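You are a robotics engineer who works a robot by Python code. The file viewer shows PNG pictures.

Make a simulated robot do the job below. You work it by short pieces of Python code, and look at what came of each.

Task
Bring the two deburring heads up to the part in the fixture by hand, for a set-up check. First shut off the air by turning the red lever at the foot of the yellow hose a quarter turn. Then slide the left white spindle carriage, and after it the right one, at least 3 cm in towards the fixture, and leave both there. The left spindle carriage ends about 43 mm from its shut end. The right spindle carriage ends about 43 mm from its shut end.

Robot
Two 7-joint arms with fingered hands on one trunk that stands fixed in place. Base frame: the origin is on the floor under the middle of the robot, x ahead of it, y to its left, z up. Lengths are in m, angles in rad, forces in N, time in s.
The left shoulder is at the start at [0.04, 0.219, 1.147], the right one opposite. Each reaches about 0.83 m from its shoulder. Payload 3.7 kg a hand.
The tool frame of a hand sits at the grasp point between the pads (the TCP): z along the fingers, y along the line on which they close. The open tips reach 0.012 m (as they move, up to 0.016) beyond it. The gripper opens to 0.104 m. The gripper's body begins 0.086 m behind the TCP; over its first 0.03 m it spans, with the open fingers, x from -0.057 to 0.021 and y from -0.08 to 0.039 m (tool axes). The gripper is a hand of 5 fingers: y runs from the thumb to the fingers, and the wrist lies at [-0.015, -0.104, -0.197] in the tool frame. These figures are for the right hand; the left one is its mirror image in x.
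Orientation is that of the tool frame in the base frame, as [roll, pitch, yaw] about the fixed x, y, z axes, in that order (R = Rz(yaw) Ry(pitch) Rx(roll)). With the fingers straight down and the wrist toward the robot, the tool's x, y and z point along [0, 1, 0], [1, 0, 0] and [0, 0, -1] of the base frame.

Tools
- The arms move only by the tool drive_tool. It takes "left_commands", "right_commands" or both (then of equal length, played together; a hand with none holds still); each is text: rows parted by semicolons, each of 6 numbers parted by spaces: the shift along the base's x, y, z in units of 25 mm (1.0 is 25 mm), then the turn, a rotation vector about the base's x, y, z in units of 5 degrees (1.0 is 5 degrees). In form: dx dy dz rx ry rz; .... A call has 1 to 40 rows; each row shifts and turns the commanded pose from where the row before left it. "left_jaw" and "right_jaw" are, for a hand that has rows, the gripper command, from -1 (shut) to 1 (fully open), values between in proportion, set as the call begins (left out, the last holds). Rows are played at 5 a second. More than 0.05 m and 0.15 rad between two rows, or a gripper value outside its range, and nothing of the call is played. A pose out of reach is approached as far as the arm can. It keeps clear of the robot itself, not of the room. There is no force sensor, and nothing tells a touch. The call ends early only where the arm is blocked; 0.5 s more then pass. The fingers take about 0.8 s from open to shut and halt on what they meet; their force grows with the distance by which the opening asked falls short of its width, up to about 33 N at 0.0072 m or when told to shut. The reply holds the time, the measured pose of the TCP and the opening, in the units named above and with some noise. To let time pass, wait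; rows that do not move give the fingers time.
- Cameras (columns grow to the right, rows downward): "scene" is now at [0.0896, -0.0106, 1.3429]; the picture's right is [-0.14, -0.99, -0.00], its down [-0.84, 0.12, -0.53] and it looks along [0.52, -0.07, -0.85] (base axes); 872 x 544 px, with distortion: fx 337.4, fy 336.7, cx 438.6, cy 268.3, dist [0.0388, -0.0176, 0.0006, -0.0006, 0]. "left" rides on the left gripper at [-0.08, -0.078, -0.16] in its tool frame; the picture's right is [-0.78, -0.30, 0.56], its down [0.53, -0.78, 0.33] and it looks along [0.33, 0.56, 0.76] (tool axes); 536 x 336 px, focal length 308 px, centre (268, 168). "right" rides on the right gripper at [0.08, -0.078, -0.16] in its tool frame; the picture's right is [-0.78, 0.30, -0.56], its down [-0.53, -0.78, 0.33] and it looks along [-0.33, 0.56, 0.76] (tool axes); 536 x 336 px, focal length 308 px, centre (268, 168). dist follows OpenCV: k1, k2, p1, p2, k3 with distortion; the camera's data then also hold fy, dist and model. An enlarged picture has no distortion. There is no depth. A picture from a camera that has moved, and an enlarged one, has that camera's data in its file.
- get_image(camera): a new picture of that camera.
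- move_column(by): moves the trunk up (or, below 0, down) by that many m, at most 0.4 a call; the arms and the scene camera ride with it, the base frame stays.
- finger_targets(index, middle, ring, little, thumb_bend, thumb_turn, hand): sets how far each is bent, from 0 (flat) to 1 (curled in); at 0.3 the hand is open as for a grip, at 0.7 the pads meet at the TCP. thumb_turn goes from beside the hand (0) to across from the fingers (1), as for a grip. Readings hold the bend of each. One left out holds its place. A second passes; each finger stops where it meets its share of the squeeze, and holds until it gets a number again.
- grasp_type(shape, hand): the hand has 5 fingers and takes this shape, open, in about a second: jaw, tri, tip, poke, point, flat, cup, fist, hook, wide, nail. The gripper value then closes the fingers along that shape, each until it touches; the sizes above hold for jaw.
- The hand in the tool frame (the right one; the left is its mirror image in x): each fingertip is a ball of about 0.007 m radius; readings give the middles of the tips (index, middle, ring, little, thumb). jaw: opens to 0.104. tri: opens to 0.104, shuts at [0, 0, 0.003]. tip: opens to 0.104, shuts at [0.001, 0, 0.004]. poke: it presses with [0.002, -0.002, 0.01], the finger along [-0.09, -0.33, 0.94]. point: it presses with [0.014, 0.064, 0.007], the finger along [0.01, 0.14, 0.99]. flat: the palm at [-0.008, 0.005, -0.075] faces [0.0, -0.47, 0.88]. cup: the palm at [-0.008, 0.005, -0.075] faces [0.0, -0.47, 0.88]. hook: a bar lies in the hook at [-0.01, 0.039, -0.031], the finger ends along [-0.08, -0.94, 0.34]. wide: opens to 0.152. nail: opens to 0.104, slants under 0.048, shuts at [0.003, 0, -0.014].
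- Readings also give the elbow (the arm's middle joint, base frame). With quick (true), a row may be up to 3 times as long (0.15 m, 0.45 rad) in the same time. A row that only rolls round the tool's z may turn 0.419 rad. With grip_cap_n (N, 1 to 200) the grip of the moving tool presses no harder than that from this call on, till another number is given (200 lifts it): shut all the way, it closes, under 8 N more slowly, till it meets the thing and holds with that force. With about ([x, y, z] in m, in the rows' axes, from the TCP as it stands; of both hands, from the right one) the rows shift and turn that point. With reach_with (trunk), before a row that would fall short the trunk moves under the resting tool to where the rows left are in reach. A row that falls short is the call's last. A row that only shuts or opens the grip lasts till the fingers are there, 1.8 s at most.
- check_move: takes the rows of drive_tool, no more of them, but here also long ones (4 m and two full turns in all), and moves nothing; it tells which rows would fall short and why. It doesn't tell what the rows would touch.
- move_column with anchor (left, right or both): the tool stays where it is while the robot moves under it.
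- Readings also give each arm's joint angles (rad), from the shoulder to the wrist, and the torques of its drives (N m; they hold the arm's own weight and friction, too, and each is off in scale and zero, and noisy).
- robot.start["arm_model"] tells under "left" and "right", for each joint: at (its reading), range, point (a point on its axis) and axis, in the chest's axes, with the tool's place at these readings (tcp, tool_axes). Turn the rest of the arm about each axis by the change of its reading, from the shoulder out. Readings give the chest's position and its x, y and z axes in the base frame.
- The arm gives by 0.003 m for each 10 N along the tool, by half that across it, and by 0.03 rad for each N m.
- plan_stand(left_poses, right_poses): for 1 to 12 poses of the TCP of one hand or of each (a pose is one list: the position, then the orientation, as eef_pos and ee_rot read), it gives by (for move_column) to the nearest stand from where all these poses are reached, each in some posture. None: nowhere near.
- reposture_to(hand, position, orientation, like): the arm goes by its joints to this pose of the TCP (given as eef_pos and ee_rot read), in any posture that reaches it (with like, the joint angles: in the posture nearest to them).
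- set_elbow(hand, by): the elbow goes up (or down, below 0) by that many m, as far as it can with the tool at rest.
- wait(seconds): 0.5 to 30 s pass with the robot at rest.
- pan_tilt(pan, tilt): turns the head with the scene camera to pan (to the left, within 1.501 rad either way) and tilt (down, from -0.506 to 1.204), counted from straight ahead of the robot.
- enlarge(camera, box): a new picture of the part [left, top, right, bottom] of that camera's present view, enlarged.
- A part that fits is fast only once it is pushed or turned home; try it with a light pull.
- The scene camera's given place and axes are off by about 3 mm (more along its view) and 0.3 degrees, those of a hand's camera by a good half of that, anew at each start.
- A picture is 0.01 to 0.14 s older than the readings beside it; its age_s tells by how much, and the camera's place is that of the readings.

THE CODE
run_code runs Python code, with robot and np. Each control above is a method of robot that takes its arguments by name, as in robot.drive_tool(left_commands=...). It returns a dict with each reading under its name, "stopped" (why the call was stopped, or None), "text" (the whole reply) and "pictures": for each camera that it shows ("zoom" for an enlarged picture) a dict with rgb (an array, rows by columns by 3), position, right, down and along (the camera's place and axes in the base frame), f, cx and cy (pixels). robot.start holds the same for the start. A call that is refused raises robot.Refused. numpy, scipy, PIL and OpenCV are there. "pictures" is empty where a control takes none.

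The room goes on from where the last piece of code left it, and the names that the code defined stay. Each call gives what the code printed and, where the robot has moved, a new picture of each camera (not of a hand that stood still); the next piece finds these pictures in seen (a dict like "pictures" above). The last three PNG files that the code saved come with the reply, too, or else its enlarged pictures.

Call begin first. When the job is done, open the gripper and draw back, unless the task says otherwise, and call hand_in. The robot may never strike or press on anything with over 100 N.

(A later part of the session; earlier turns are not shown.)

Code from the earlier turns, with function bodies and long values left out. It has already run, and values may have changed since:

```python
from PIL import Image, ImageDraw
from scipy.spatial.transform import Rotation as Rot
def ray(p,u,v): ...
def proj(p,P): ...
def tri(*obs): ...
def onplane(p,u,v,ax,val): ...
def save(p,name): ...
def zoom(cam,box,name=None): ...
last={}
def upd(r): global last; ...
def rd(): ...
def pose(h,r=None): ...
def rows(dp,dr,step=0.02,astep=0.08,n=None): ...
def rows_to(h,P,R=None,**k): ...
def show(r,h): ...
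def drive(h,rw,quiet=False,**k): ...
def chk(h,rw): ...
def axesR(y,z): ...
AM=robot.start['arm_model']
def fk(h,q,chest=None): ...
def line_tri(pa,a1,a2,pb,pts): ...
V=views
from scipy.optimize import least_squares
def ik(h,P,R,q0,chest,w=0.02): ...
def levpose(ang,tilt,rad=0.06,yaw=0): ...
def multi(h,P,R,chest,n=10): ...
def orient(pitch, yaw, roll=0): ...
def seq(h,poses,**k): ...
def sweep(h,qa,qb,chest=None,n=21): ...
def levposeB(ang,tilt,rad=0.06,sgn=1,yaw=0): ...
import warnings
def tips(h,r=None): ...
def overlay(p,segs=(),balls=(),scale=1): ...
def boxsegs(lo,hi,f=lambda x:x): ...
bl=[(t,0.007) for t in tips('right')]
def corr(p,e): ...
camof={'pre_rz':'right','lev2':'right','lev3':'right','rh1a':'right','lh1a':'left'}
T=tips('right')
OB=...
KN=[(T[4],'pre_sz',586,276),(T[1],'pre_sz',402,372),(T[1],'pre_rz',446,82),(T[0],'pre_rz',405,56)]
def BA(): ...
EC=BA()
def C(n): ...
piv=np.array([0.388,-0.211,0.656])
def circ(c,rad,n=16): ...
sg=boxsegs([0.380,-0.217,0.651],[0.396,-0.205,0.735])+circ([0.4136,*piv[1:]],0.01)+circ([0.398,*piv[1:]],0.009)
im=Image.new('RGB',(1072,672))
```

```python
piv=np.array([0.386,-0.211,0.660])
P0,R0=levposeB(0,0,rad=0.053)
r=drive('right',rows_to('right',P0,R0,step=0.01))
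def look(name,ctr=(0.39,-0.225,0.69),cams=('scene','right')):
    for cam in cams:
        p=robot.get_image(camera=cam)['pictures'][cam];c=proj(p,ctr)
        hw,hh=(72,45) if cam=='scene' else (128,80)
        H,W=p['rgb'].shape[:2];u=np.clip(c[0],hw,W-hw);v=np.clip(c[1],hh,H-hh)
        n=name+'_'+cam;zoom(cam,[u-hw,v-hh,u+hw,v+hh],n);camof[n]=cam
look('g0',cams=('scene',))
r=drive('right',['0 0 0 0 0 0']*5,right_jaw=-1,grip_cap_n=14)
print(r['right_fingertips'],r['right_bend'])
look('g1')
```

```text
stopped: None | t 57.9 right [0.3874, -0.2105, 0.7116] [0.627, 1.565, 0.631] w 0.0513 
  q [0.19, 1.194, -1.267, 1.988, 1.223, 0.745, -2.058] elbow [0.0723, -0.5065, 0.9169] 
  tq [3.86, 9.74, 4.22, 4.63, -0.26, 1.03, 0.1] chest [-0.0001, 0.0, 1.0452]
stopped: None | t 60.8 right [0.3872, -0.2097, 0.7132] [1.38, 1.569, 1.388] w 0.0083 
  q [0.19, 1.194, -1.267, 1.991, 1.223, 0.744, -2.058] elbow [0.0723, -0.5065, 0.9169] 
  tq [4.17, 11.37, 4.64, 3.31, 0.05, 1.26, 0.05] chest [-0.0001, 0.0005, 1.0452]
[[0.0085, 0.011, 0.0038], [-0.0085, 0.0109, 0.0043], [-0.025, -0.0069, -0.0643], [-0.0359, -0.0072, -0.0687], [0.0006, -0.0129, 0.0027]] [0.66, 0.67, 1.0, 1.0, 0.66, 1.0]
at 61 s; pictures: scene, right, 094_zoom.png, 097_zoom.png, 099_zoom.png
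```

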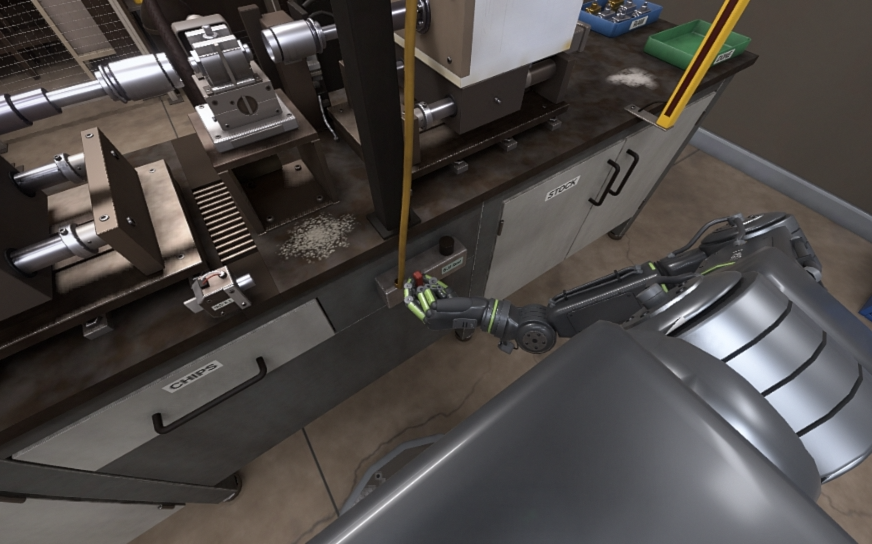

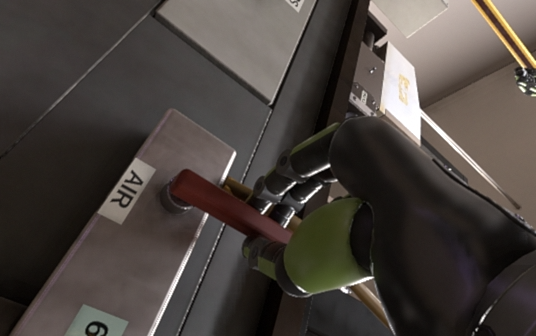

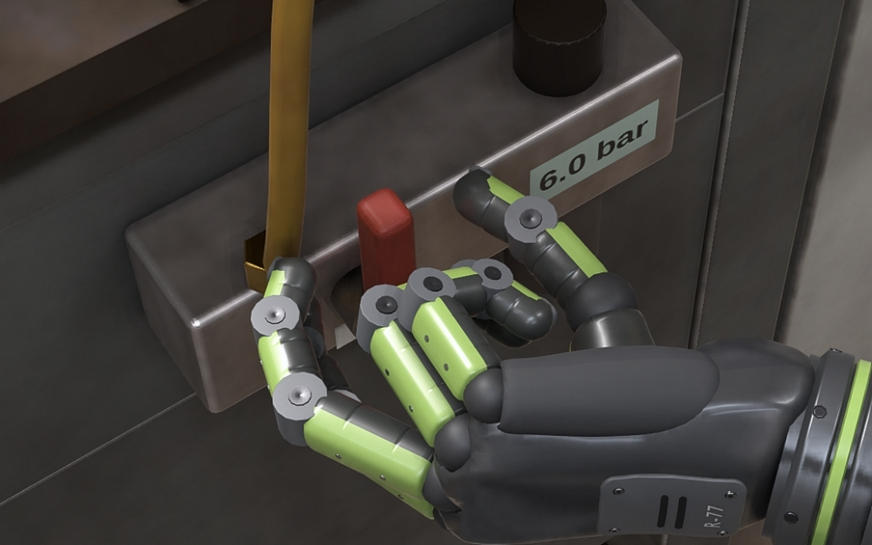

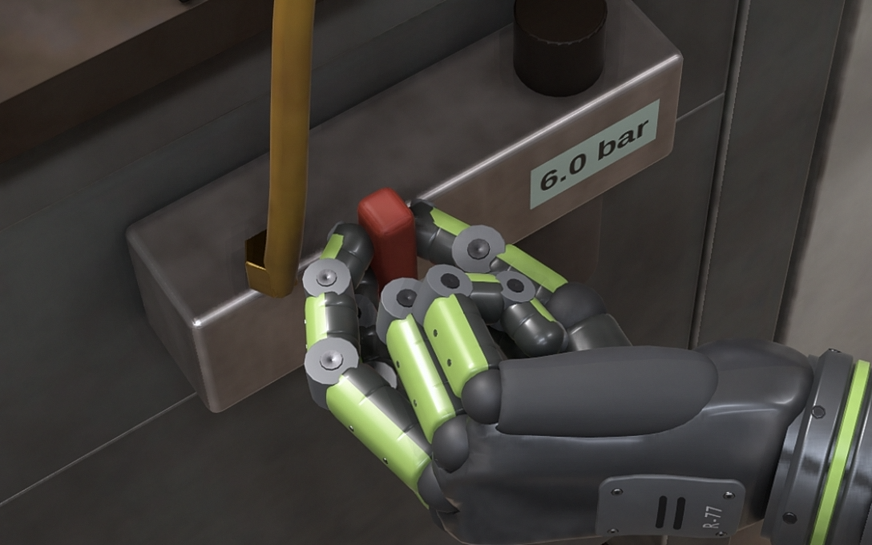

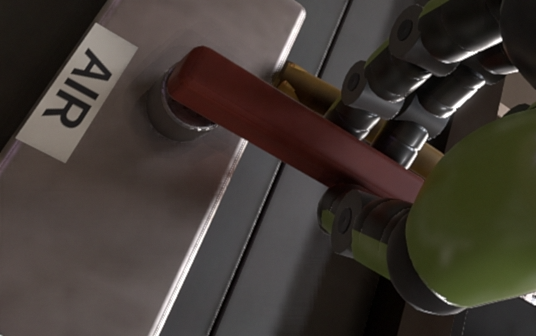

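```python
def arc(a0,a1,da=3):
    n=max(1,int(np.ceil(abs(a1-a0)/da)));A=np.linspace(a0,a1,n+1);out=[]
    for a,b in zip(A[:-1],A[1:]):
        out+=rows(levposeB(b,0,rad=0.053)[0]-levposeB(a,0,rad=0.053)[0],[np.radians(b-a),0,0],n=1)
    return out
def levstate(ang):
    p,R=pose('right');P,Rn=levposeB(ang,0,rad=0.053)
    print('pos err mm',(p-P)*1000,'rot err deg',np.degrees((R*Rn.inv()).as_rotvec()));print(last['right_fingertips'])
r=drive('right',arc(0,6,1.5));levstate(6)
look('g2')
```

```text
stopped: None | t 61.9 right [0.3871, -0.2139, 0.7121] [1.583, 1.47, 1.589] w 0.008 
  q [0.192, 1.183, -1.281, 1.95, 1.161, 0.817, -1.918] elbow [0.0728, -0.5074, 0.914] 
  tq [3.74, 11.58, 4.94, 2.35, 0.34, 1.29, 0.0] chest [-0.0013, 0.0007, 1.0453]
pos err mm [ 1.1   2.64 -0.61] rot err deg [-0.225  0.07   0.347]
[[0.0085, 0.011, 0.0038], [-0.0085, 0.0109, 0.0043], [-0.025, -0.0033, -0.0658], [-0.0374, -0.0061, -0.0705], [0.0006, -0.0129, 0.0027]]
at 62 s; pictures: scene, right, 103_zoom.png, 105_zoom.png
```

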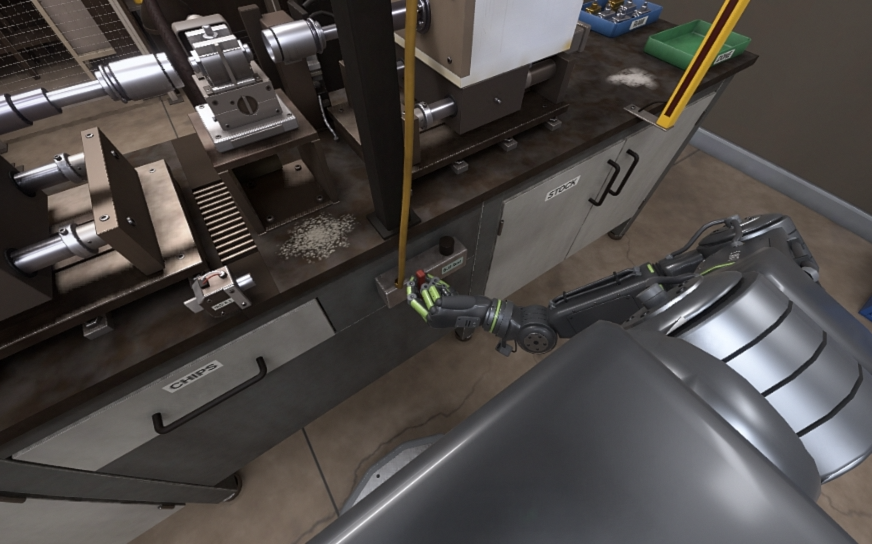

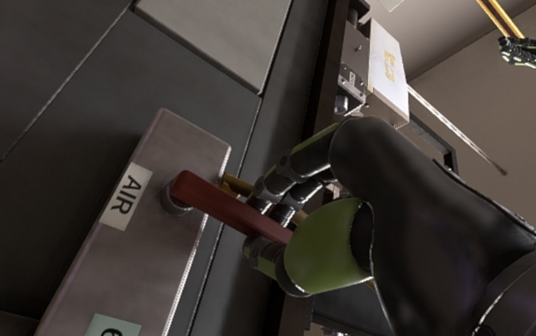

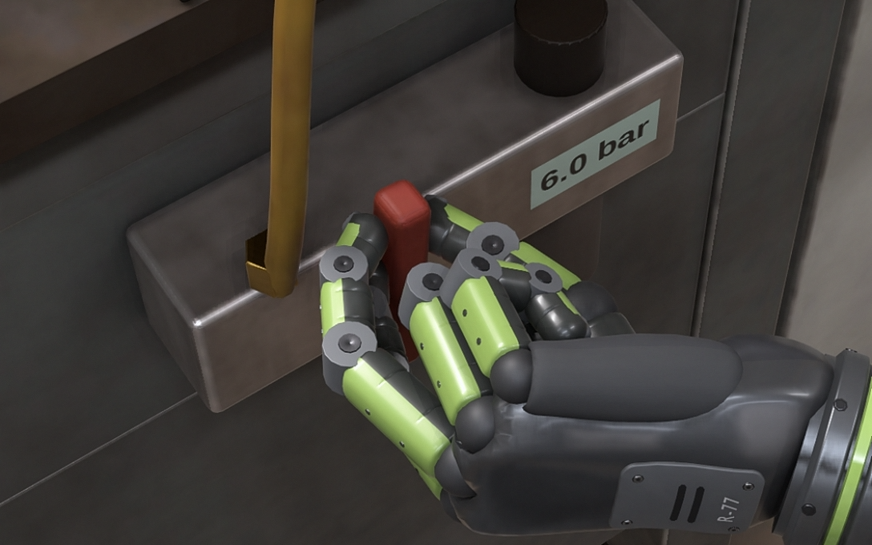

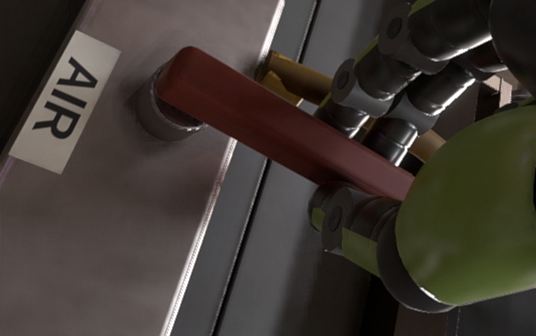

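```python
r=drive('right',arc(6,45,3));levstate(45)
look('g3')
```

```text
stopped: None | t 65.0 right [0.3881, -0.2465, 0.6989] [1.563, 0.787, 1.574] w 0.0087 
  q [0.161, 1.002, -1.3, 1.602, 1.009, 1.34, -1.203] elbow [0.0731, -0.4744, 0.8616] 
  tq [3.46, 10.4, 3.7, 1.7, 0.5, 0.89, 0.13] chest [-0.0016, 0.0006, 1.0453]
pos err mm [2.1   1.977 1.423] rot err deg [-0.091 -0.316  0.5  ]
[[0.0085, 0.011, 0.0038], [-0.0085, 0.0109, 0.0043], [-0.025, -0.0033, -0.0658], [-0.0374, -0.0061, -0.0705], [0.0009, -0.0126, 0.003]]
at 65 s; pictures: scene, right, 109_zoom.png, 111_zoom.png
```

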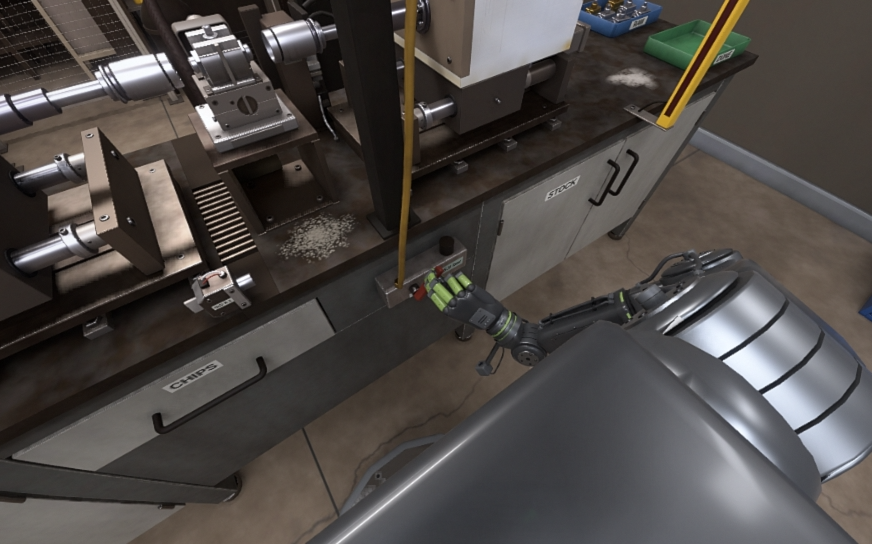

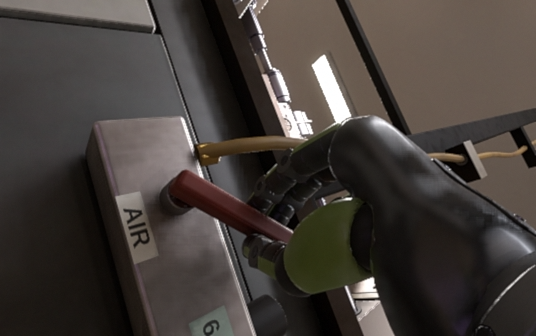

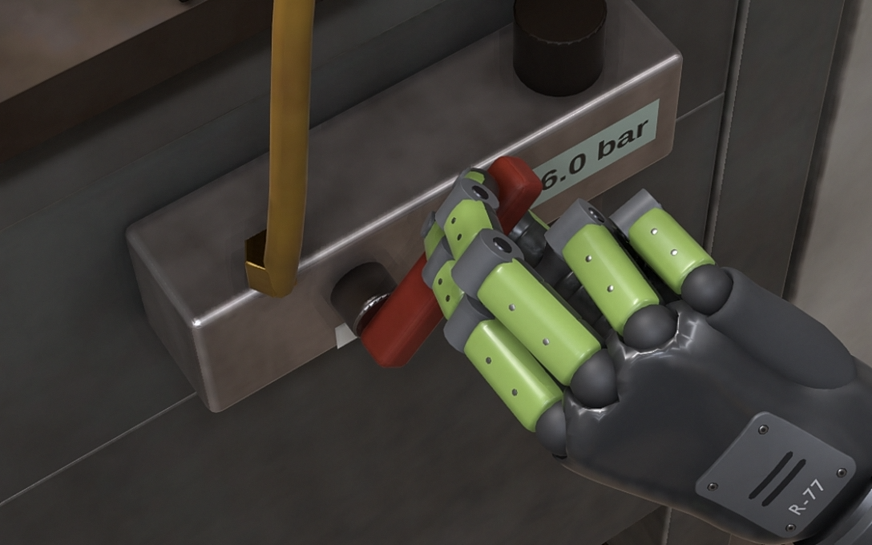

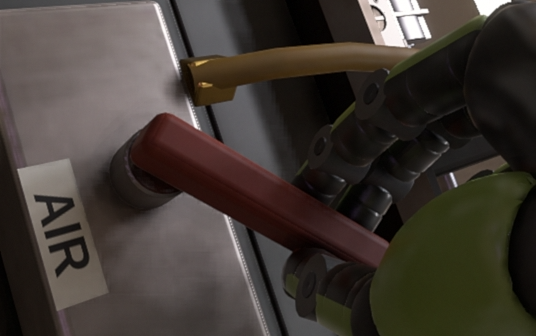

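```python
r=drive('right',arc(45,90,3));levstate(90)
look('g4')
```

```text
stopped: None | t 68.3 right [0.387, -0.2632, 0.6617] [1.564, 0.001, 1.574] w 0.0087 
  q [0.119, 0.693, -1.248, 1.255, 1.196, 1.726, -0.525] elbow [0.0748, -0.4064, 0.7956] 
  tq [2.43, 7.5, 2.79, 1.43, 0.49, 0.36, -0.05] chest [-0.0011, 0.0023, 1.047]
pos err mm [1.  0.8 1.7] rot err deg [-0.057 -0.389  0.184]
[[0.0085, 0.011, 0.0038], [-0.0085, 0.0109, 0.0043], [-0.025, -0.0033, -0.0658], [-0.0374, -0.0061, -0.0705], [-0.0001, -0.0134, 0.0029]]
at 68 s; pictures: scene, right, 115_zoom.png, 117_zoom.png
```

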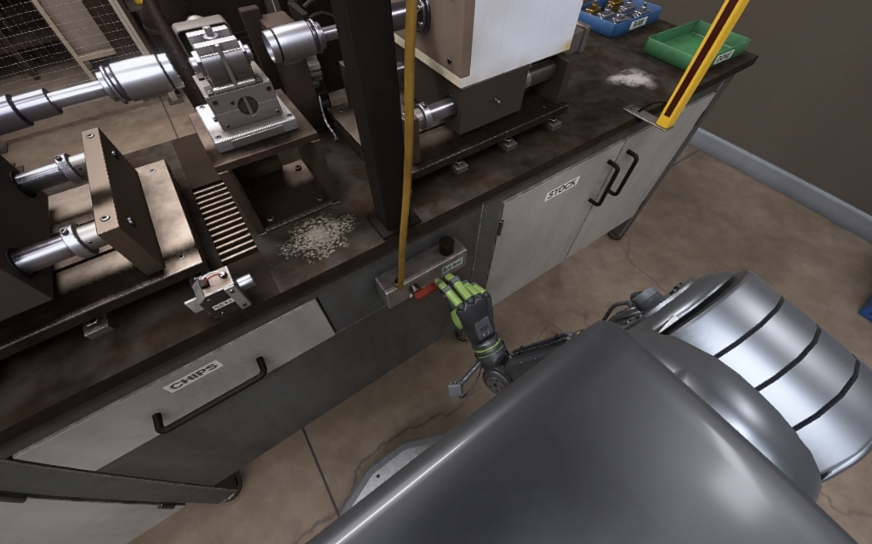

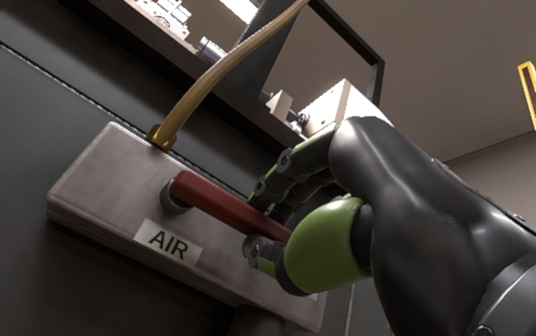

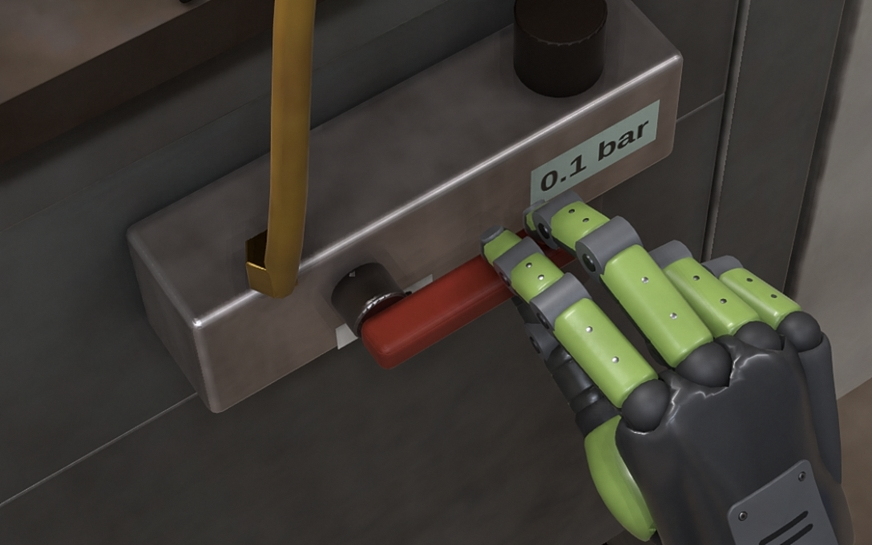

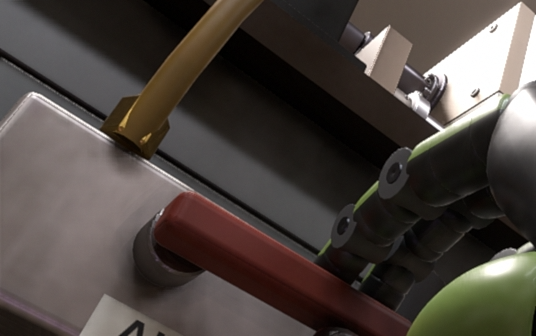

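```python
r=drive('right',arc(90,92,1));levstate(92)
r=drive('right',['0 0 0 0 0 0']*5,right_jaw=-0.1)
r=drive('right',rows([-0.07,0,0],[0,0,0],step=0.012))
look('g5')
```

```text
stopped: None | t 69.0 right [0.388, -0.263, 0.6592] [1.558, -0.038, 1.574] w 0.0087 
  q [0.117, 0.679, -1.243, 1.241, 1.206, 1.738, -0.49] elbow [0.0768, -0.4019, 0.7904] 
  tq [2.58, 7.65, 2.34, 1.0, 0.66, 0.13, -0.04] chest [-0.0012, 0.0025, 1.047]
pos err mm [2.    0.968 1.05 ] rot err deg [ 0.178 -0.732  0.157]
[[0.0085, 0.011, 0.0038], [-0.0092, 0.0123, 0.0042], [-0.025, -0.0033, -0.0658], [-0.0374, -0.0061, -0.0705], [0.0005, -0.012, 0.0029]]
stopped: None | t 70.9 right [0.3878, -0.2637, 0.658] [1.564, -0.035, 1.573] w 0.0474 
  q [0.115, 0.675, -1.243, 1.236, 1.208, 1.737, -0.489] elbow [0.0768, -0.4019, 0.7904] 
  tq [4.23, 6.77, 3.0, 2.95, -0.41, 0.72, 0.08] chest [-0.0008, 0.0018, 1.0469]
stopped: None | t 72.6 right [0.3173, -0.2623, 0.6586] [1.564, -0.035, 1.573] w 0.0474 
  q [-0.087, 0.709, -1.147, 1.335, 1.082, 1.796, -0.527] elbow [0.0263, -0.411, 0.7921] 
  tq [2.43, 6.22, 2.16, 3.01, -0.47, 0.79, 0.12] chest [-0.0013, 0.0018, 1.0468]
at 73 s; pictures: scene, right, 123_zoom.png, 125_zoom.png
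```

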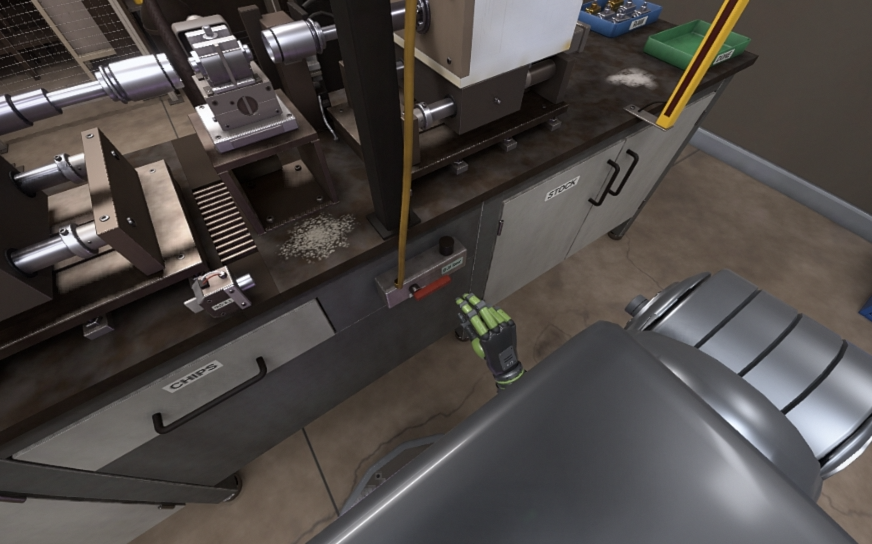

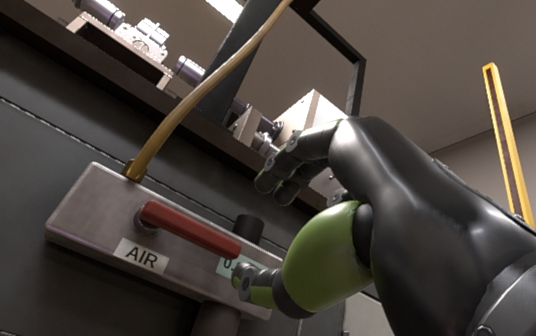

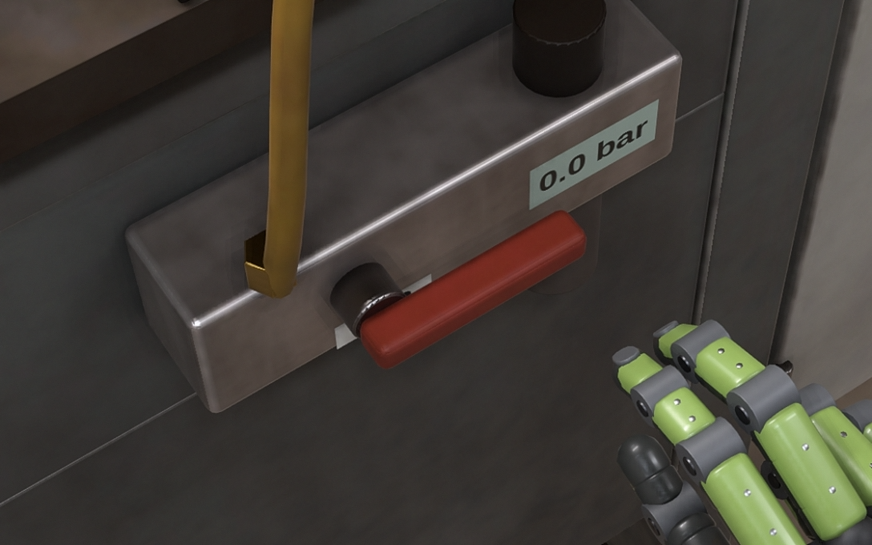

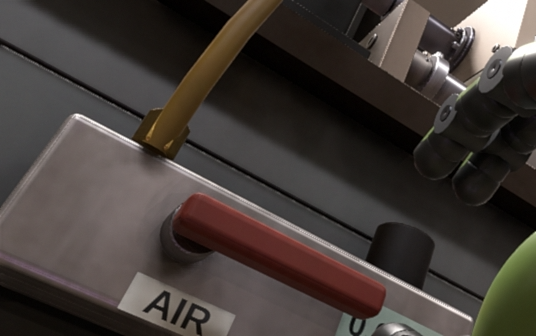

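```python
def pushR(h,yaw=30,pitch=0):
    s=1 if h=='left' else -1
    return Rot.from_euler('z',-s*yaw,degrees=True)*Rot.from_euler('y',pitch,degrees=True)*axesR([0,s,0],[1,0,0])
rw=rows_to('right',[0.29,-0.42,0.76],orient(20,10,0),step=0.025)
t=chk('right',rw)
if 'every row' in t['text']: r=drive('right',rw)
robot.pan_tilt(pan=0.55,tilt=0.45)
RL=pushR('left',30)
rwl=seq('left',[([0.42,0.56,1.06],RL)],step=0.025,astep=0.07)
print(len(rwl))
chk('left',rwl)
chk('left',seq('left',[([0.42,0.56,1.06],RL),([0.56,0.53,1.03],RL),([0.56,0.45,1.03],RL)],step=0.05,astep=0.12))
for q,e,m in multi('left',np.array([0.56,0.5,1.03]),RL,last['chest position'],n=10):
    pts=fk('left',q)[2];print(q,round(m,2),'elb',pts[3],'wr',pts[5])
print(last['left_joint angles'])
```

```text
every row is in reach
right fingertips at the last pose, as now bent (base frame): [[0.303, -0.41, 0.787], [0.305, -0.426, 0.787], [0.24, -0.455, 0.772], [0.236, -0.468, 0.773], [0.282, -0.422, 0.729]]
stopped: None | t 74.7 right [0.2904, -0.4214, 0.7592] [1.924, -0.002, 1.746] w 0.0474 
  q [-0.319, 1.531, -1.126, 1.815, 1.344, 1.684, -0.255] elbow [0.0389, -0.5349, 1.0144] 
  tq [1.87, 14.67, 2.51, 0.89, -0.11, 1.1, 0.13] chest [-0.0005, -0.0006, 1.0456]
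27
every row is in reach
left fingertips at the last pose, as now bent (base frame): [[0.453, 0.611, 1.066], [0.454, 0.612, 1.049], [0.451, 0.614, 1.032], [0.433, 0.621, 1.017], [0.394, 0.51, 1.06]]
left hand would fall short: row 19, 21 (row 19: joint 3, 7 at its end (1 is at the shoulder); short by 0.007 m and 0.0 rad; another posture of the arm reaches the last pose; with reach_with the robot looks for a place from which the rows are in reach)
left fingertips at the last pose, as now bent (base frame): [[0.592, 0.502, 1.036], [0.594, 0.502, 1.019], [0.591, 0.505, 1.002], [0.573, 0.512, 0.987], [0.533, 0.401, 1.03]]
[-0.169  1.927 -0.268  1.775  2.335  0.535  1.155] 0.53 elb [0.075 0.519 1.147] wr [0.337 0.508 1.015]
[2.308 0.304 2.375 1.775 2.552 1.316 2.189] 0.19 elb [0.269 0.328 1.236] wr [0.337 0.508 1.015]
[ 0.212  0.843  0.406  1.774 -2.294  0.648 -1.588] 0.57 elb [0.099 0.461 0.849] wr [0.337 0.508 1.015]
[ 0.562  0.371  0.707  1.775  0.753 -1.086  1.015] 0.74 elb [0.206 0.346 0.808] wr [0.337 0.508 1.015]
[2.26, 1.347, -1.136, 2.236, 1.888, -1.936, 0.951]
at 76 s; pictures: scene, right
```

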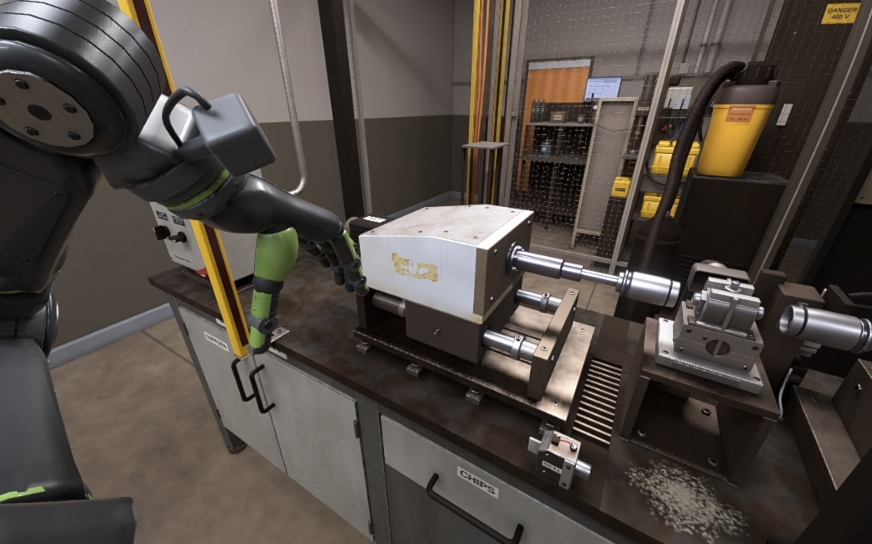

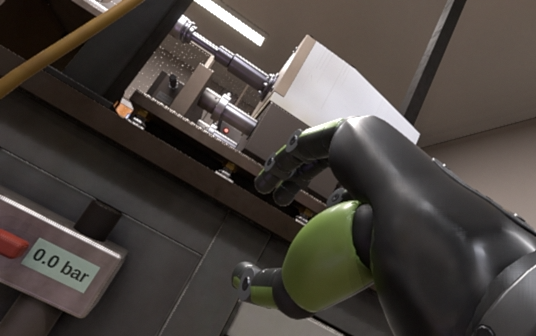

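```python
V['L6']=robot.get_image(camera='scene')['pictures']['scene']
print('curtain foot',onplane(C('L6'),243,352,2,0.80),onplane(C('L6'),243,352,2,0.78))
ch=last['chest position']
for Pm in ([0.33,0.50,1.05],[0.28,0.58,1.05],[0.33,0.45,1.0]):
  for yaw in (30,15):
    Pm=np.array(Pm)
    qb,e,m=ik('left',Pm,pushR('left',yaw),np.array([0.562,0.9,0.707,1.775,0.753,-1.086,1.015]),ch,w=0.05);print(Pm,yaw,qb,round(e,4),round(m,2))
    sweep('left',last['left_joint angles'],qb)
robot.pan_tilt(pan=1.3,tilt=0.55)
```

```text
curtain foot [0.383 0.713 0.8  ] [0.395 0.74  0.78 ]
[0.33 0.5  1.05] 30 [-0.212  0.545  1.299  2.261  1.339 -1.124  1.283] 0.0009 0.25
   tcp [0.277 0.186 1.05 ] [0.394 0.5   1.15 ]
   cam [0.152 0.197 1.13 ] [0.249 0.513 1.284]
   elbow [-0.011  0.4    0.789] [0.207 0.525 1.108]
   wrist [0.107 0.3   1.035] [0.237 0.508 1.301]
[0.33 0.5  1.05] 15 [-0.168  0.467  1.223  2.459  0.915 -1.146  1.54 ] 0.0021 0.05
   tcp [0.277 0.178 1.05 ] [0.407 0.5   1.156]
   cam [0.155 0.185 1.13 ] [0.243 0.466 1.274]
   elbow [-0.001  0.379  0.774] [0.217 0.525 1.109]
   wrist [0.112 0.289 1.035] [0.222 0.45  1.301]
[0.28 0.58 1.05] 30 [-0.259  0.624  1.5    1.977  1.57  -1.222  1.04 ] 0.0003 0.54
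   tcp [0.277 0.218 1.05 ] [0.385 0.58  1.165]
   cam [0.102 0.211 1.13 ] [0.249 0.592 1.304]
   elbow [-0.023  0.421  0.808] [0.196 0.525 1.108]
   wrist [0.057 0.312 1.035] [0.241 0.588 1.304]
[0.28 0.58 1.05] 15 [-0.228  0.525  1.473  2.204  1.224 -1.147  1.277] 0.0007 0.31
   tcp [0.277 0.201 1.05 ] [0.397 0.58  1.174]
   cam [0.105 0.201 1.13 ] [0.24  0.546 1.297]
   elbow [-0.019  0.395  0.788] [0.207 0.525 1.108]
   wrist [0.062 0.303 1.035] [0.226 0.53  1.301]
[0.33 0.45 1.  ] 30 [-0.262  0.311  1.206  2.412  1.274 -1.043  1.209] 0.0018 0.1
   tcp [0.277 0.143 1.   ] [0.391 0.45  1.133]
   cam [0.152 0.178 1.08 ] [0.246 0.463 1.264]
   elbow [-0.031  0.334  0.757] [0.23  0.525 1.11 ]
   wrist [0.107 0.283 0.985] [0.246 0.458 1.301]
[0.33 0.45 1.  ] 15 [-0.237  0.223  1.111  2.513  0.892 -0.971  1.382] 0.194 0.0
   tcp [0.277 0.131 0.995] [0.412 0.464 1.146]
   cam [0.159 0.168 1.073] [0.248 0.436 1.264]
   elbow [-0.025  0.307  0.746] [0.24  0.525 1.11 ]
   wrist [0.117 0.273 0.977] [0.243 0.422 1.301]
at 78 s; pictures: scene
```

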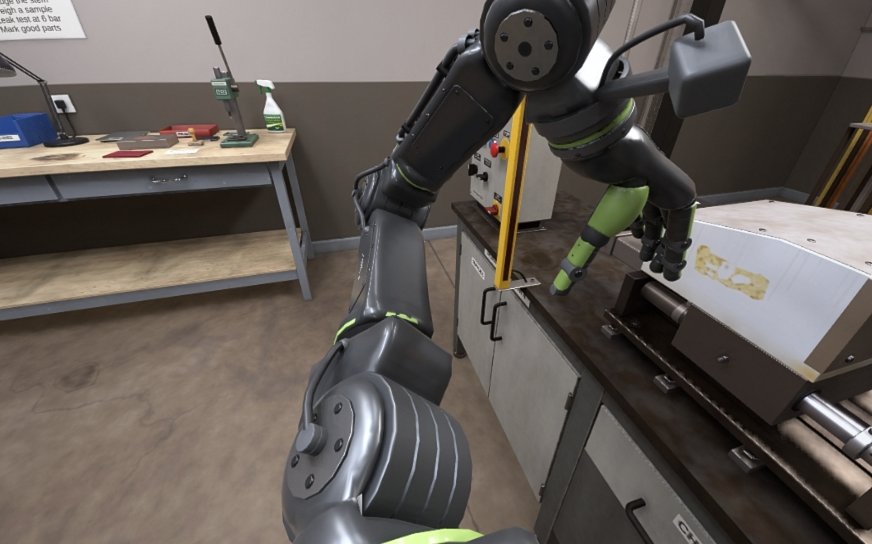

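```python
r=upd(robot.move_column(by=0.10))
r=upd(robot.grasp_type(shape='hook',hand='left'))
r=rd();print(r['left_fingertips'],r['left_bend'])
ch=last['chest position']
Pm=np.array([0.32,0.51,1.15])
qb,e,m=ik('left',Pm,RL,np.array([0.562,0.9,0.707,1.775,0.753,-1.086,1.015]),ch,w=0.05);print(qb,e,m)
sweep('left',last['left_joint angles'],qb)
try:
    r=upd(robot.reposture_to(hand='left',position=list(Pm),orientation=list(RL.as_euler('xyz')),like=[float(x) for x in qb]));show(r,'left')
except robot.Refused as e: print('refused',e)
robot.pan_tilt(pan=0.7,tilt=0.55)
```

```text
[[-0.008, 0.0328, -0.0157], [0.0108, 0.037, -0.0091], [0.029, 0.0311, -0.0153], [0.0467, 0.0212, -0.0297], [-0.0491, 0.0478, -0.0418]] [0.59, 0.53, 0.58, 0.68, 0.77, 0.13]
[-0.226  0.536  1.339  2.236  1.386 -1.137  1.239] 0.0008169858542617764 0.27706437099654346
   tcp [0.277 0.19  1.15 ] [0.39  0.51  1.254]
   cam [0.142 0.2   1.23 ] [0.247 0.523 1.388]
   elbow [-0.016  0.399  0.892] [0.206 0.526 1.21 ]
   wrist [0.097 0.303 1.135] [0.237 0.518 1.402]
refused it found no way there; nothing moved
at 83 s; pictures: scene, right, left
```

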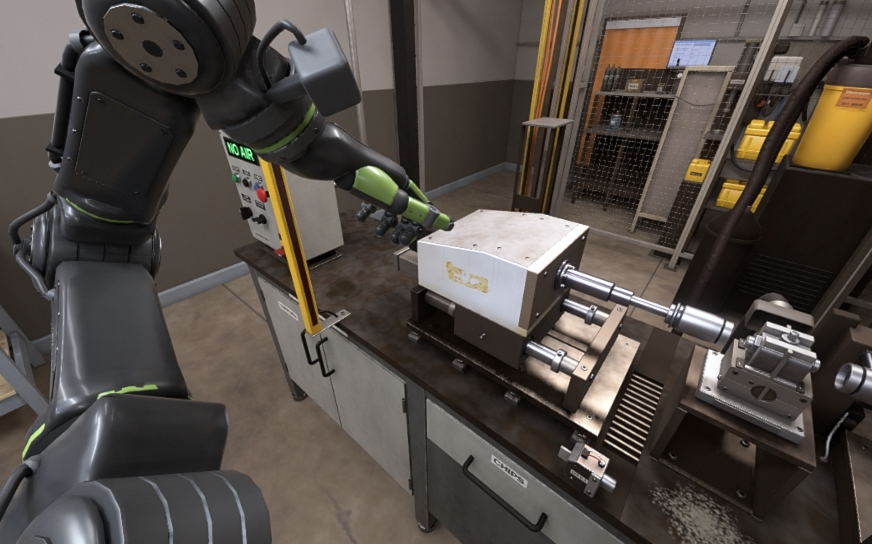

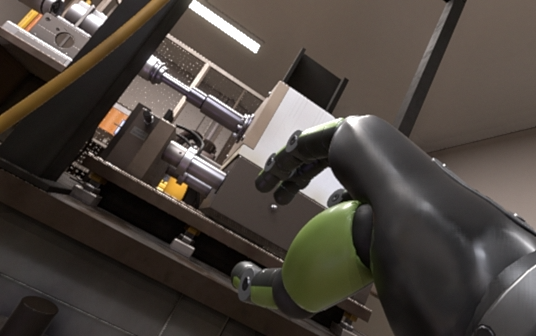

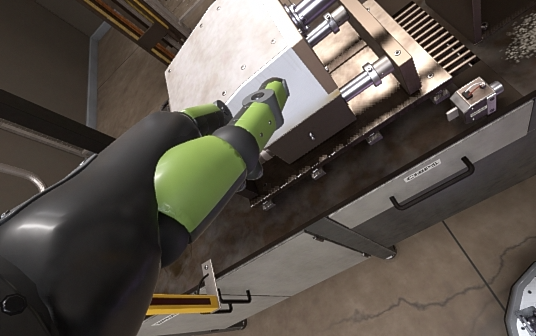

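```python
def ik_near(h,P,R,qref,chest,w=0.05):
    rg=np.array(AM[h]['range'])
    def f(q):
        t,Rt,pts,_=fk(h,q,chest)
        return np.r_[(t-P)*30,(Rot.from_matrix(Rt)*R.inv()).as_rotvec()*10,w*(q-qref)]
    s=least_squares(f,np.clip(qref,rg[:,0]+0.06,rg[:,1]-0.06),bounds=(rg[:,0]+0.05,rg[:,1]-0.05),max_nfev=100)
    return s.x,np.linalg.norm(s.fun[:6])
qa=np.array(last['left_joint angles'])
Pm=np.array([0.38,0.52,1.15])
qb,e=ik_near('left',Pm,RL,np.array([0.5,0.9,0.6,2.1,1.0,-1.1,1.0]),ch);print(qb,e)
way=[qa]
for s in (0.33,0.66,1.0):
    q=(1-s)*qa+s*qb
    t,Rt,pts,_=fk('left',q,ch);print(s,q,t,Rot.from_matrix(Rt).as_euler('xyz'),'elb',pts[3],'wr',pts[5]);way.append(q)
sweep('left',qa,qb)
```

```text
[ 0.176  0.499  1.147  2.135  1.14  -1.324  1.152] 0.0002908476626165464
0.33 [ 1.56   1.069 -0.371  2.206  1.64  -1.735  1.02 ] [0.346 0.214 1.257] [2.8   0.307 1.311] elb [0.198 0.495 1.166] wr [0.203 0.314 1.397]
0.66 [ 0.878  0.788  0.377  2.171  1.394 -1.533  1.085] [0.404 0.264 1.289] [2.342 0.931 1.119] elb [0.218 0.451 1.024] wr [0.237 0.411 1.314]
1.0 [ 0.176  0.499  1.147  2.135  1.14  -1.324  1.152] [0.38 0.52 1.15] [2.442 1.571 1.918] elb [0.094 0.388 0.885] wr [0.157 0.528 1.135]
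   tcp [0.277 0.207 1.15 ] [0.422 0.52  1.291]
   cam [0.2  0.2  1.23] [0.256 0.532 1.408]
   elbow [0.094 0.388 0.885] [0.226 0.526 1.211]
   wrist [0.157 0.303 1.135] [0.237 0.528 1.406]
at 83 s; pictures: none, as the robot has not moved
```

```python
rwl=rows_to('left',[0.37,0.52,1.18],RL,step=0.025,astep=0.07)
t=chk('left',rwl)
if 'every row' in t['text']:
    r=drive('left',rwl)
```

```text
every row is in reach
left fingertips at the last pose, as now bent (base frame): [[0.373, 0.558, 1.187], [0.38, 0.559, 1.169], [0.372, 0.557, 1.15], [0.355, 0.555, 1.132], [0.358, 0.584, 1.228]]
stopped: None | t 89.7 left [0.3707, 0.5213, 1.178] [0.937, 1.565, 0.414] w 0.04 
  q [2.299, 2.274, -1.785, 2.135, 1.407, -0.536, 1.525] elbow [-0.1007, 0.471, 1.0173] 
  tq [-1.18, -13.01, 6.89, 2.07, -0.07, 1.54, -0.28] chest [-0.0024, 0.0009, 1.1441]
at 90 s; pictures: scene, left
```

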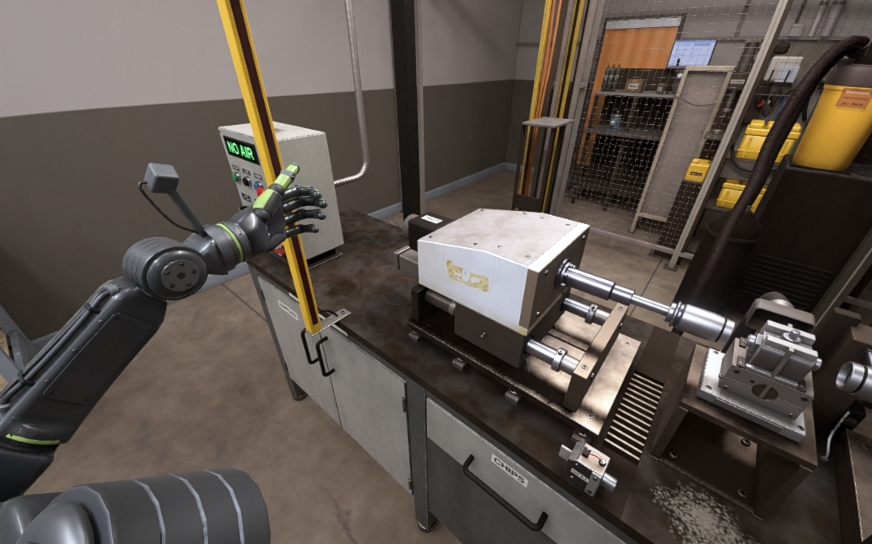

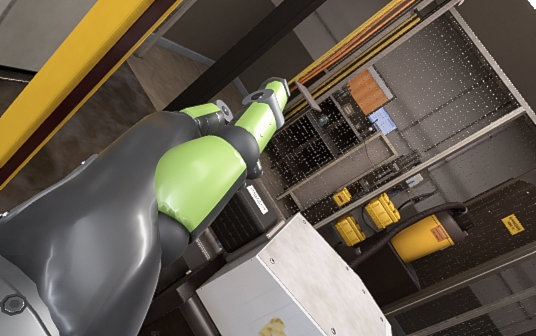

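```python
qa=np.array(last['left_joint angles']);ch=last['chest position']
for Pm in ([0.40,0.50,1.18],[0.45,0.50,1.2]):
  for ref in ([0.3,1.0,0.6,2.1,1.4,-0.8,1.3],[0.0,1.3,0.3,2.1,1.6,-0.5,1.3],[0.2,0.6,1.0,2.1,1.1,-1.2,1.2]):
    qb,e=ik_near('left',np.array(Pm),RL,np.array(ref),ch);print(Pm,qb,round(e,4))
    sweep('left',qa,qb)
```

```text
[0.4, 0.5, 1.18] [-0.026  0.708  1.032  2.172  1.115 -1.089  1.44 ] 0.0003
   tcp [0.368 0.275 1.178] [0.455 0.524 1.318]
   cam [0.19  0.312 1.257] [0.281 0.536 1.401]
   elbow [-0.103  0.44   0.914] [0.125 0.538 1.162]
   wrist [0.145 0.381 1.162] [0.259 0.532 1.329]
[0.4, 0.5, 1.18] [-0.257  0.804  1.071  2.172  1.15  -0.901  1.545] 0.0005
   tcp [0.368 0.275 1.178] [0.464 0.524 1.295]
   cam [0.19  0.322 1.257] [0.296 0.536 1.388]
   elbow [-0.104  0.461  0.941] [0.101 0.538 1.167]
   wrist [0.145 0.386 1.162] [0.271 0.532 1.314]
[0.4, 0.5, 1.18] [ 0.189  0.604  1.023  2.172  1.06  -1.278  1.333] 0.0001
   tcp [0.368 0.276 1.178] [0.443 0.524 1.345]
   cam [0.19  0.302 1.257] [0.263 0.536 1.417]
   elbow [-0.103  0.415  0.899] [0.156 0.538 1.16 ]
   wrist [0.145 0.375 1.162] [0.244 0.532 1.347]
[0.45, 0.5, 1.2] [ 0.097  0.821  0.83   2.067  1.004 -1.024  1.535] 0.0003
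   tcp [0.368 0.311 1.178] [0.483 0.524 1.322]
   cam [0.19  0.334 1.257] [0.305 0.536 1.404]
   elbow [-0.103  0.463  0.941] [0.122 0.538 1.163]
   wrist [0.145 0.396 1.162] [0.275 0.532 1.329]
[0.45, 0.5, 1.2] [-0.111  0.939  0.87   2.067  1.03  -0.862  1.658] 0.0006
   tcp [0.368 0.315 1.178] [0.489 0.524 1.303]
   cam [0.19  0.345 1.257] [0.315 0.536 1.393]
   elbow [-0.104  0.475  0.969] [0.096 0.538 1.168]
   wrist [0.145 0.403 1.162] [0.282 0.532 1.316]
[0.45, 0.5, 1.2] [ 0.322  0.669  0.83   2.067  0.944 -1.224  1.385] 0.0002
   tcp [0.368 0.304 1.178] [0.473 0.524 1.354]
   cam [0.19  0.318 1.257] [0.291 0.536 1.422]
   elbow [-0.103  0.429  0.921] [0.162 0.538 1.159]
   wrist [0.145 0.387 1.162] [0.263 0.532 1.349]
at 90 s; pictures: none, as the robot has not moved
```

```python
Pv=np.array([0.50,0.48,1.30])
q1,e1=ik_near('left',Pv,RL,np.array([2.2,1.65,-1.6,1.8,1.4,-0.5,1.5]),ch)
q2,e2=ik_near('left',Pv,RL,np.array([0.4,1.35,0.3,1.8,1.4,-0.6,1.5]),ch)
print(q1,e1,q2,e2);sweep('left',qa,q1);sweep('left',q1,q2)
```

```text
[ 2.197  1.667 -1.661  1.908  0.999 -0.647  2.167] 0.0009108757094155312 [ 0.351  1.26   0.437  1.908  0.973 -0.917  1.915] 0.0005334147957291416
   tcp [0.368 0.48  1.178] [0.5   0.524 1.3  ]
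   cam [0.19  0.492 1.257] [0.322 0.537 1.38 ]
   elbow [-0.103  0.475  1.015] [0.029 0.539 1.137]
   wrist [0.145 0.488 1.162] [0.277 0.533 1.285]
   tcp [0.5   0.408 1.3  ] [0.521 0.48  1.339]
   cam [0.322 0.426 1.38 ] [0.344 0.492 1.419]
   elbow [0.029 0.526 1.067] [0.099 0.539 1.156]
   wrist [0.277 0.44  1.285] [0.3   0.488 1.324]
at 90 s; pictures: none, as the robot has not moved
```

```python
eul=[float(x) for x in RL.as_euler('xyz')]
print(eul,(Rot.from_euler('xyz',eul)*RL.inv()).magnitude())
for q in (q1,q2):
    try:
        r=upd(robot.reposture_to(hand='left',position=[float(x) for x in Pv],orientation=eul,like=[float(x) for x in q]));show(r,'left')
    except robot.Refused as e: print('refused',e);break
```

```text
[0.5235987755982988, 1.5707963267948966, 0.0] 1.2490009027033014e-16
stopped: None | t 91.9 left [0.5007, 0.4796, 1.2995] [-2.504, 1.568, -3.031] w 0.04 
  q [2.199, 1.682, -1.67, 1.915, 1.004, -0.641, 2.157] elbow [0.031, 0.5355, 1.1364] 
  tq [5.73, -11.01, 7.57, 0.04, -0.72, 1.22, -0.25] chest [0.0003, 0.0001, 1.1509]
stopped: None | t 95.9 left [0.5001, 0.4799, 1.3008] [-0.186, 1.567, -0.711] w 0.04 
  q [0.283, 2.351, -0.492, 1.913, 2.4, 0.311, 1.445] elbow [-0.0047, 0.4506, 1.3604] 
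  tq [4.24, 13.74, 6.72, -5.8, -0.22, 1.47, -0.21] chest [-0.0006, -0.0007, 1.1475]
at 96 s; pictures: scene, left
```

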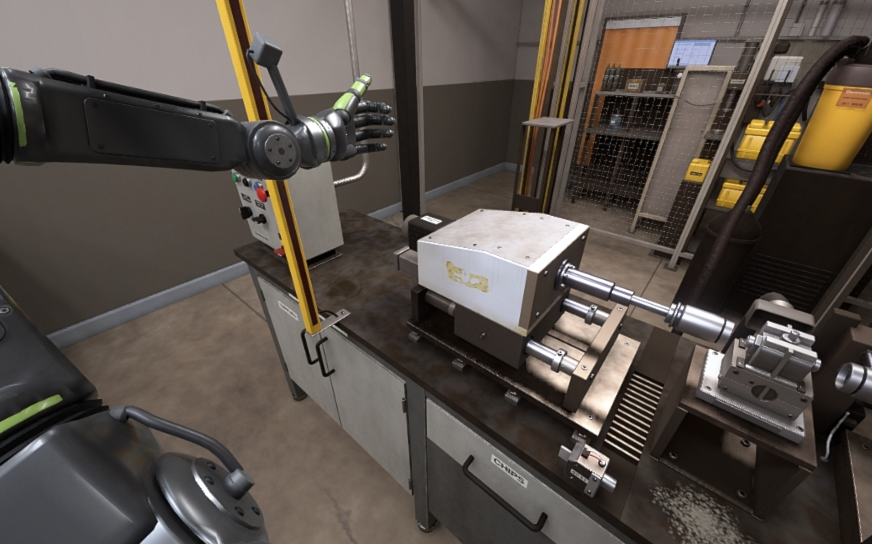

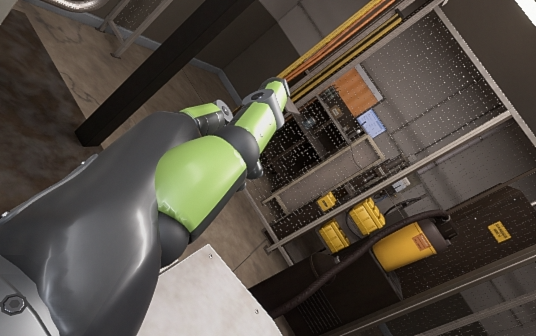

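```python
rwl=seq('left',[([0.45,0.55,1.2],RL),([0.45,0.56,1.06],RL)],step=0.025)
t=chk('left',rwl+rows([0.12,-0.02,-0.03],[0,0,0],step=0.04)+rows([0,-0.12,0],[0,0,0],step=0.04))
r=drive('left',rwl)
V['l7']=robot.get_image(camera='left')['pictures']['left'];camof['l7']='left'
zoom('left',[140,90,460,290],'l7z');camof['l7z']='left'
```

```text
every row is in reach
left fingertips at the last pose, as now bent (base frame): [[0.573, 0.457, 1.037], [0.58, 0.457, 1.019], [0.572, 0.455, 1.0], [0.555, 0.454, 0.983], [0.558, 0.483, 1.079]]
stopped: None | t 98.7 left [0.4501, 0.5597, 1.0589] [1.391, 1.566, 0.866] w 0.04 
  q [0.747, 1.888, -1.351, 1.806, 1.742, 0.611, 1.525] elbow [-0.0128, 0.5282, 1.2067] 
  tq [3.04, 13.05, 7.46, -1.15, -0.05, 1.34, -0.28] chest [-0.0025, 0.0006, 1.147]
at 99 s; pictures: scene, left, 151_zoom.png
```

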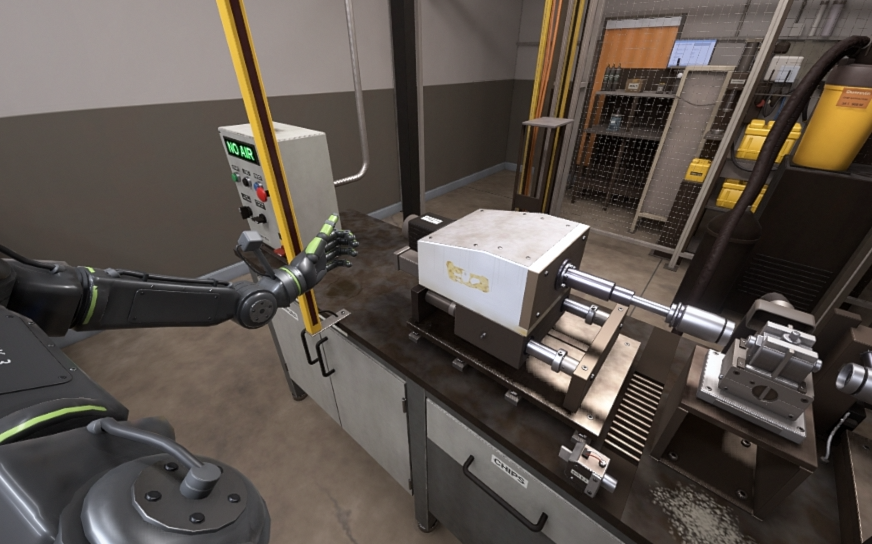

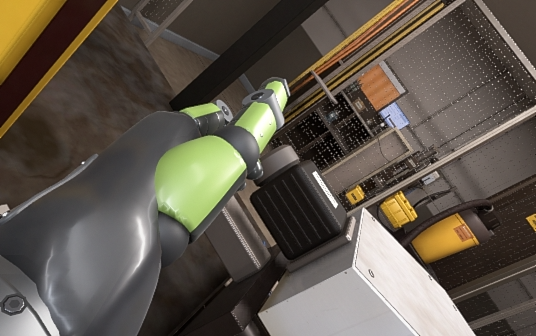

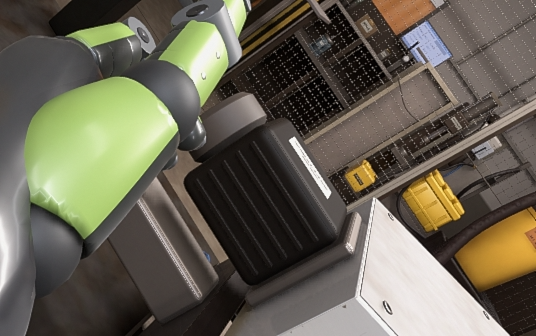

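```python
print('rear top',tri((C('L3a'),156,186),(C('L4a'),220,264),(C('l7z'),357,298)))
print('rear bot',tri((C('L3a'),178,307),(C('L4a'),231,428),(C('l7'),258,314)))
for y in (0.491,0.495): print('flange',y,onplane(C('l7z'),354,255,1,y),onplane(C('l7z'),250,305,1,y),'far top',onplane(C('l7z'),374,199,1,y))
robot.pan_tilt(pan=0.42,tilt=0.55)
V['Lref_full']=robot.get_image(camera='scene')['pictures']['scene']
zoom('scene',[320,190,576,390],'Lref')
zoom('scene',[520,230,720,390],'Lref2')
```

```text
rear top (array([0.538, 0.487, 1.063]), [0.001, 0.0011, 0.0012])
rear bot (array([0.537, 0.489, 0.956]), [0.0008, 0.0006, 0.0014])
flange 0.491 [0.605 0.491 1.056] [0.619 0.491 0.967] far top [0.749 0.491 1.065]
flange 0.495 [0.589 0.495 1.06 ] [0.602 0.495 0.976] far top [0.725 0.495 1.068]
at 100 s; pictures: scene, 155_zoom.png, 156_zoom.png
```

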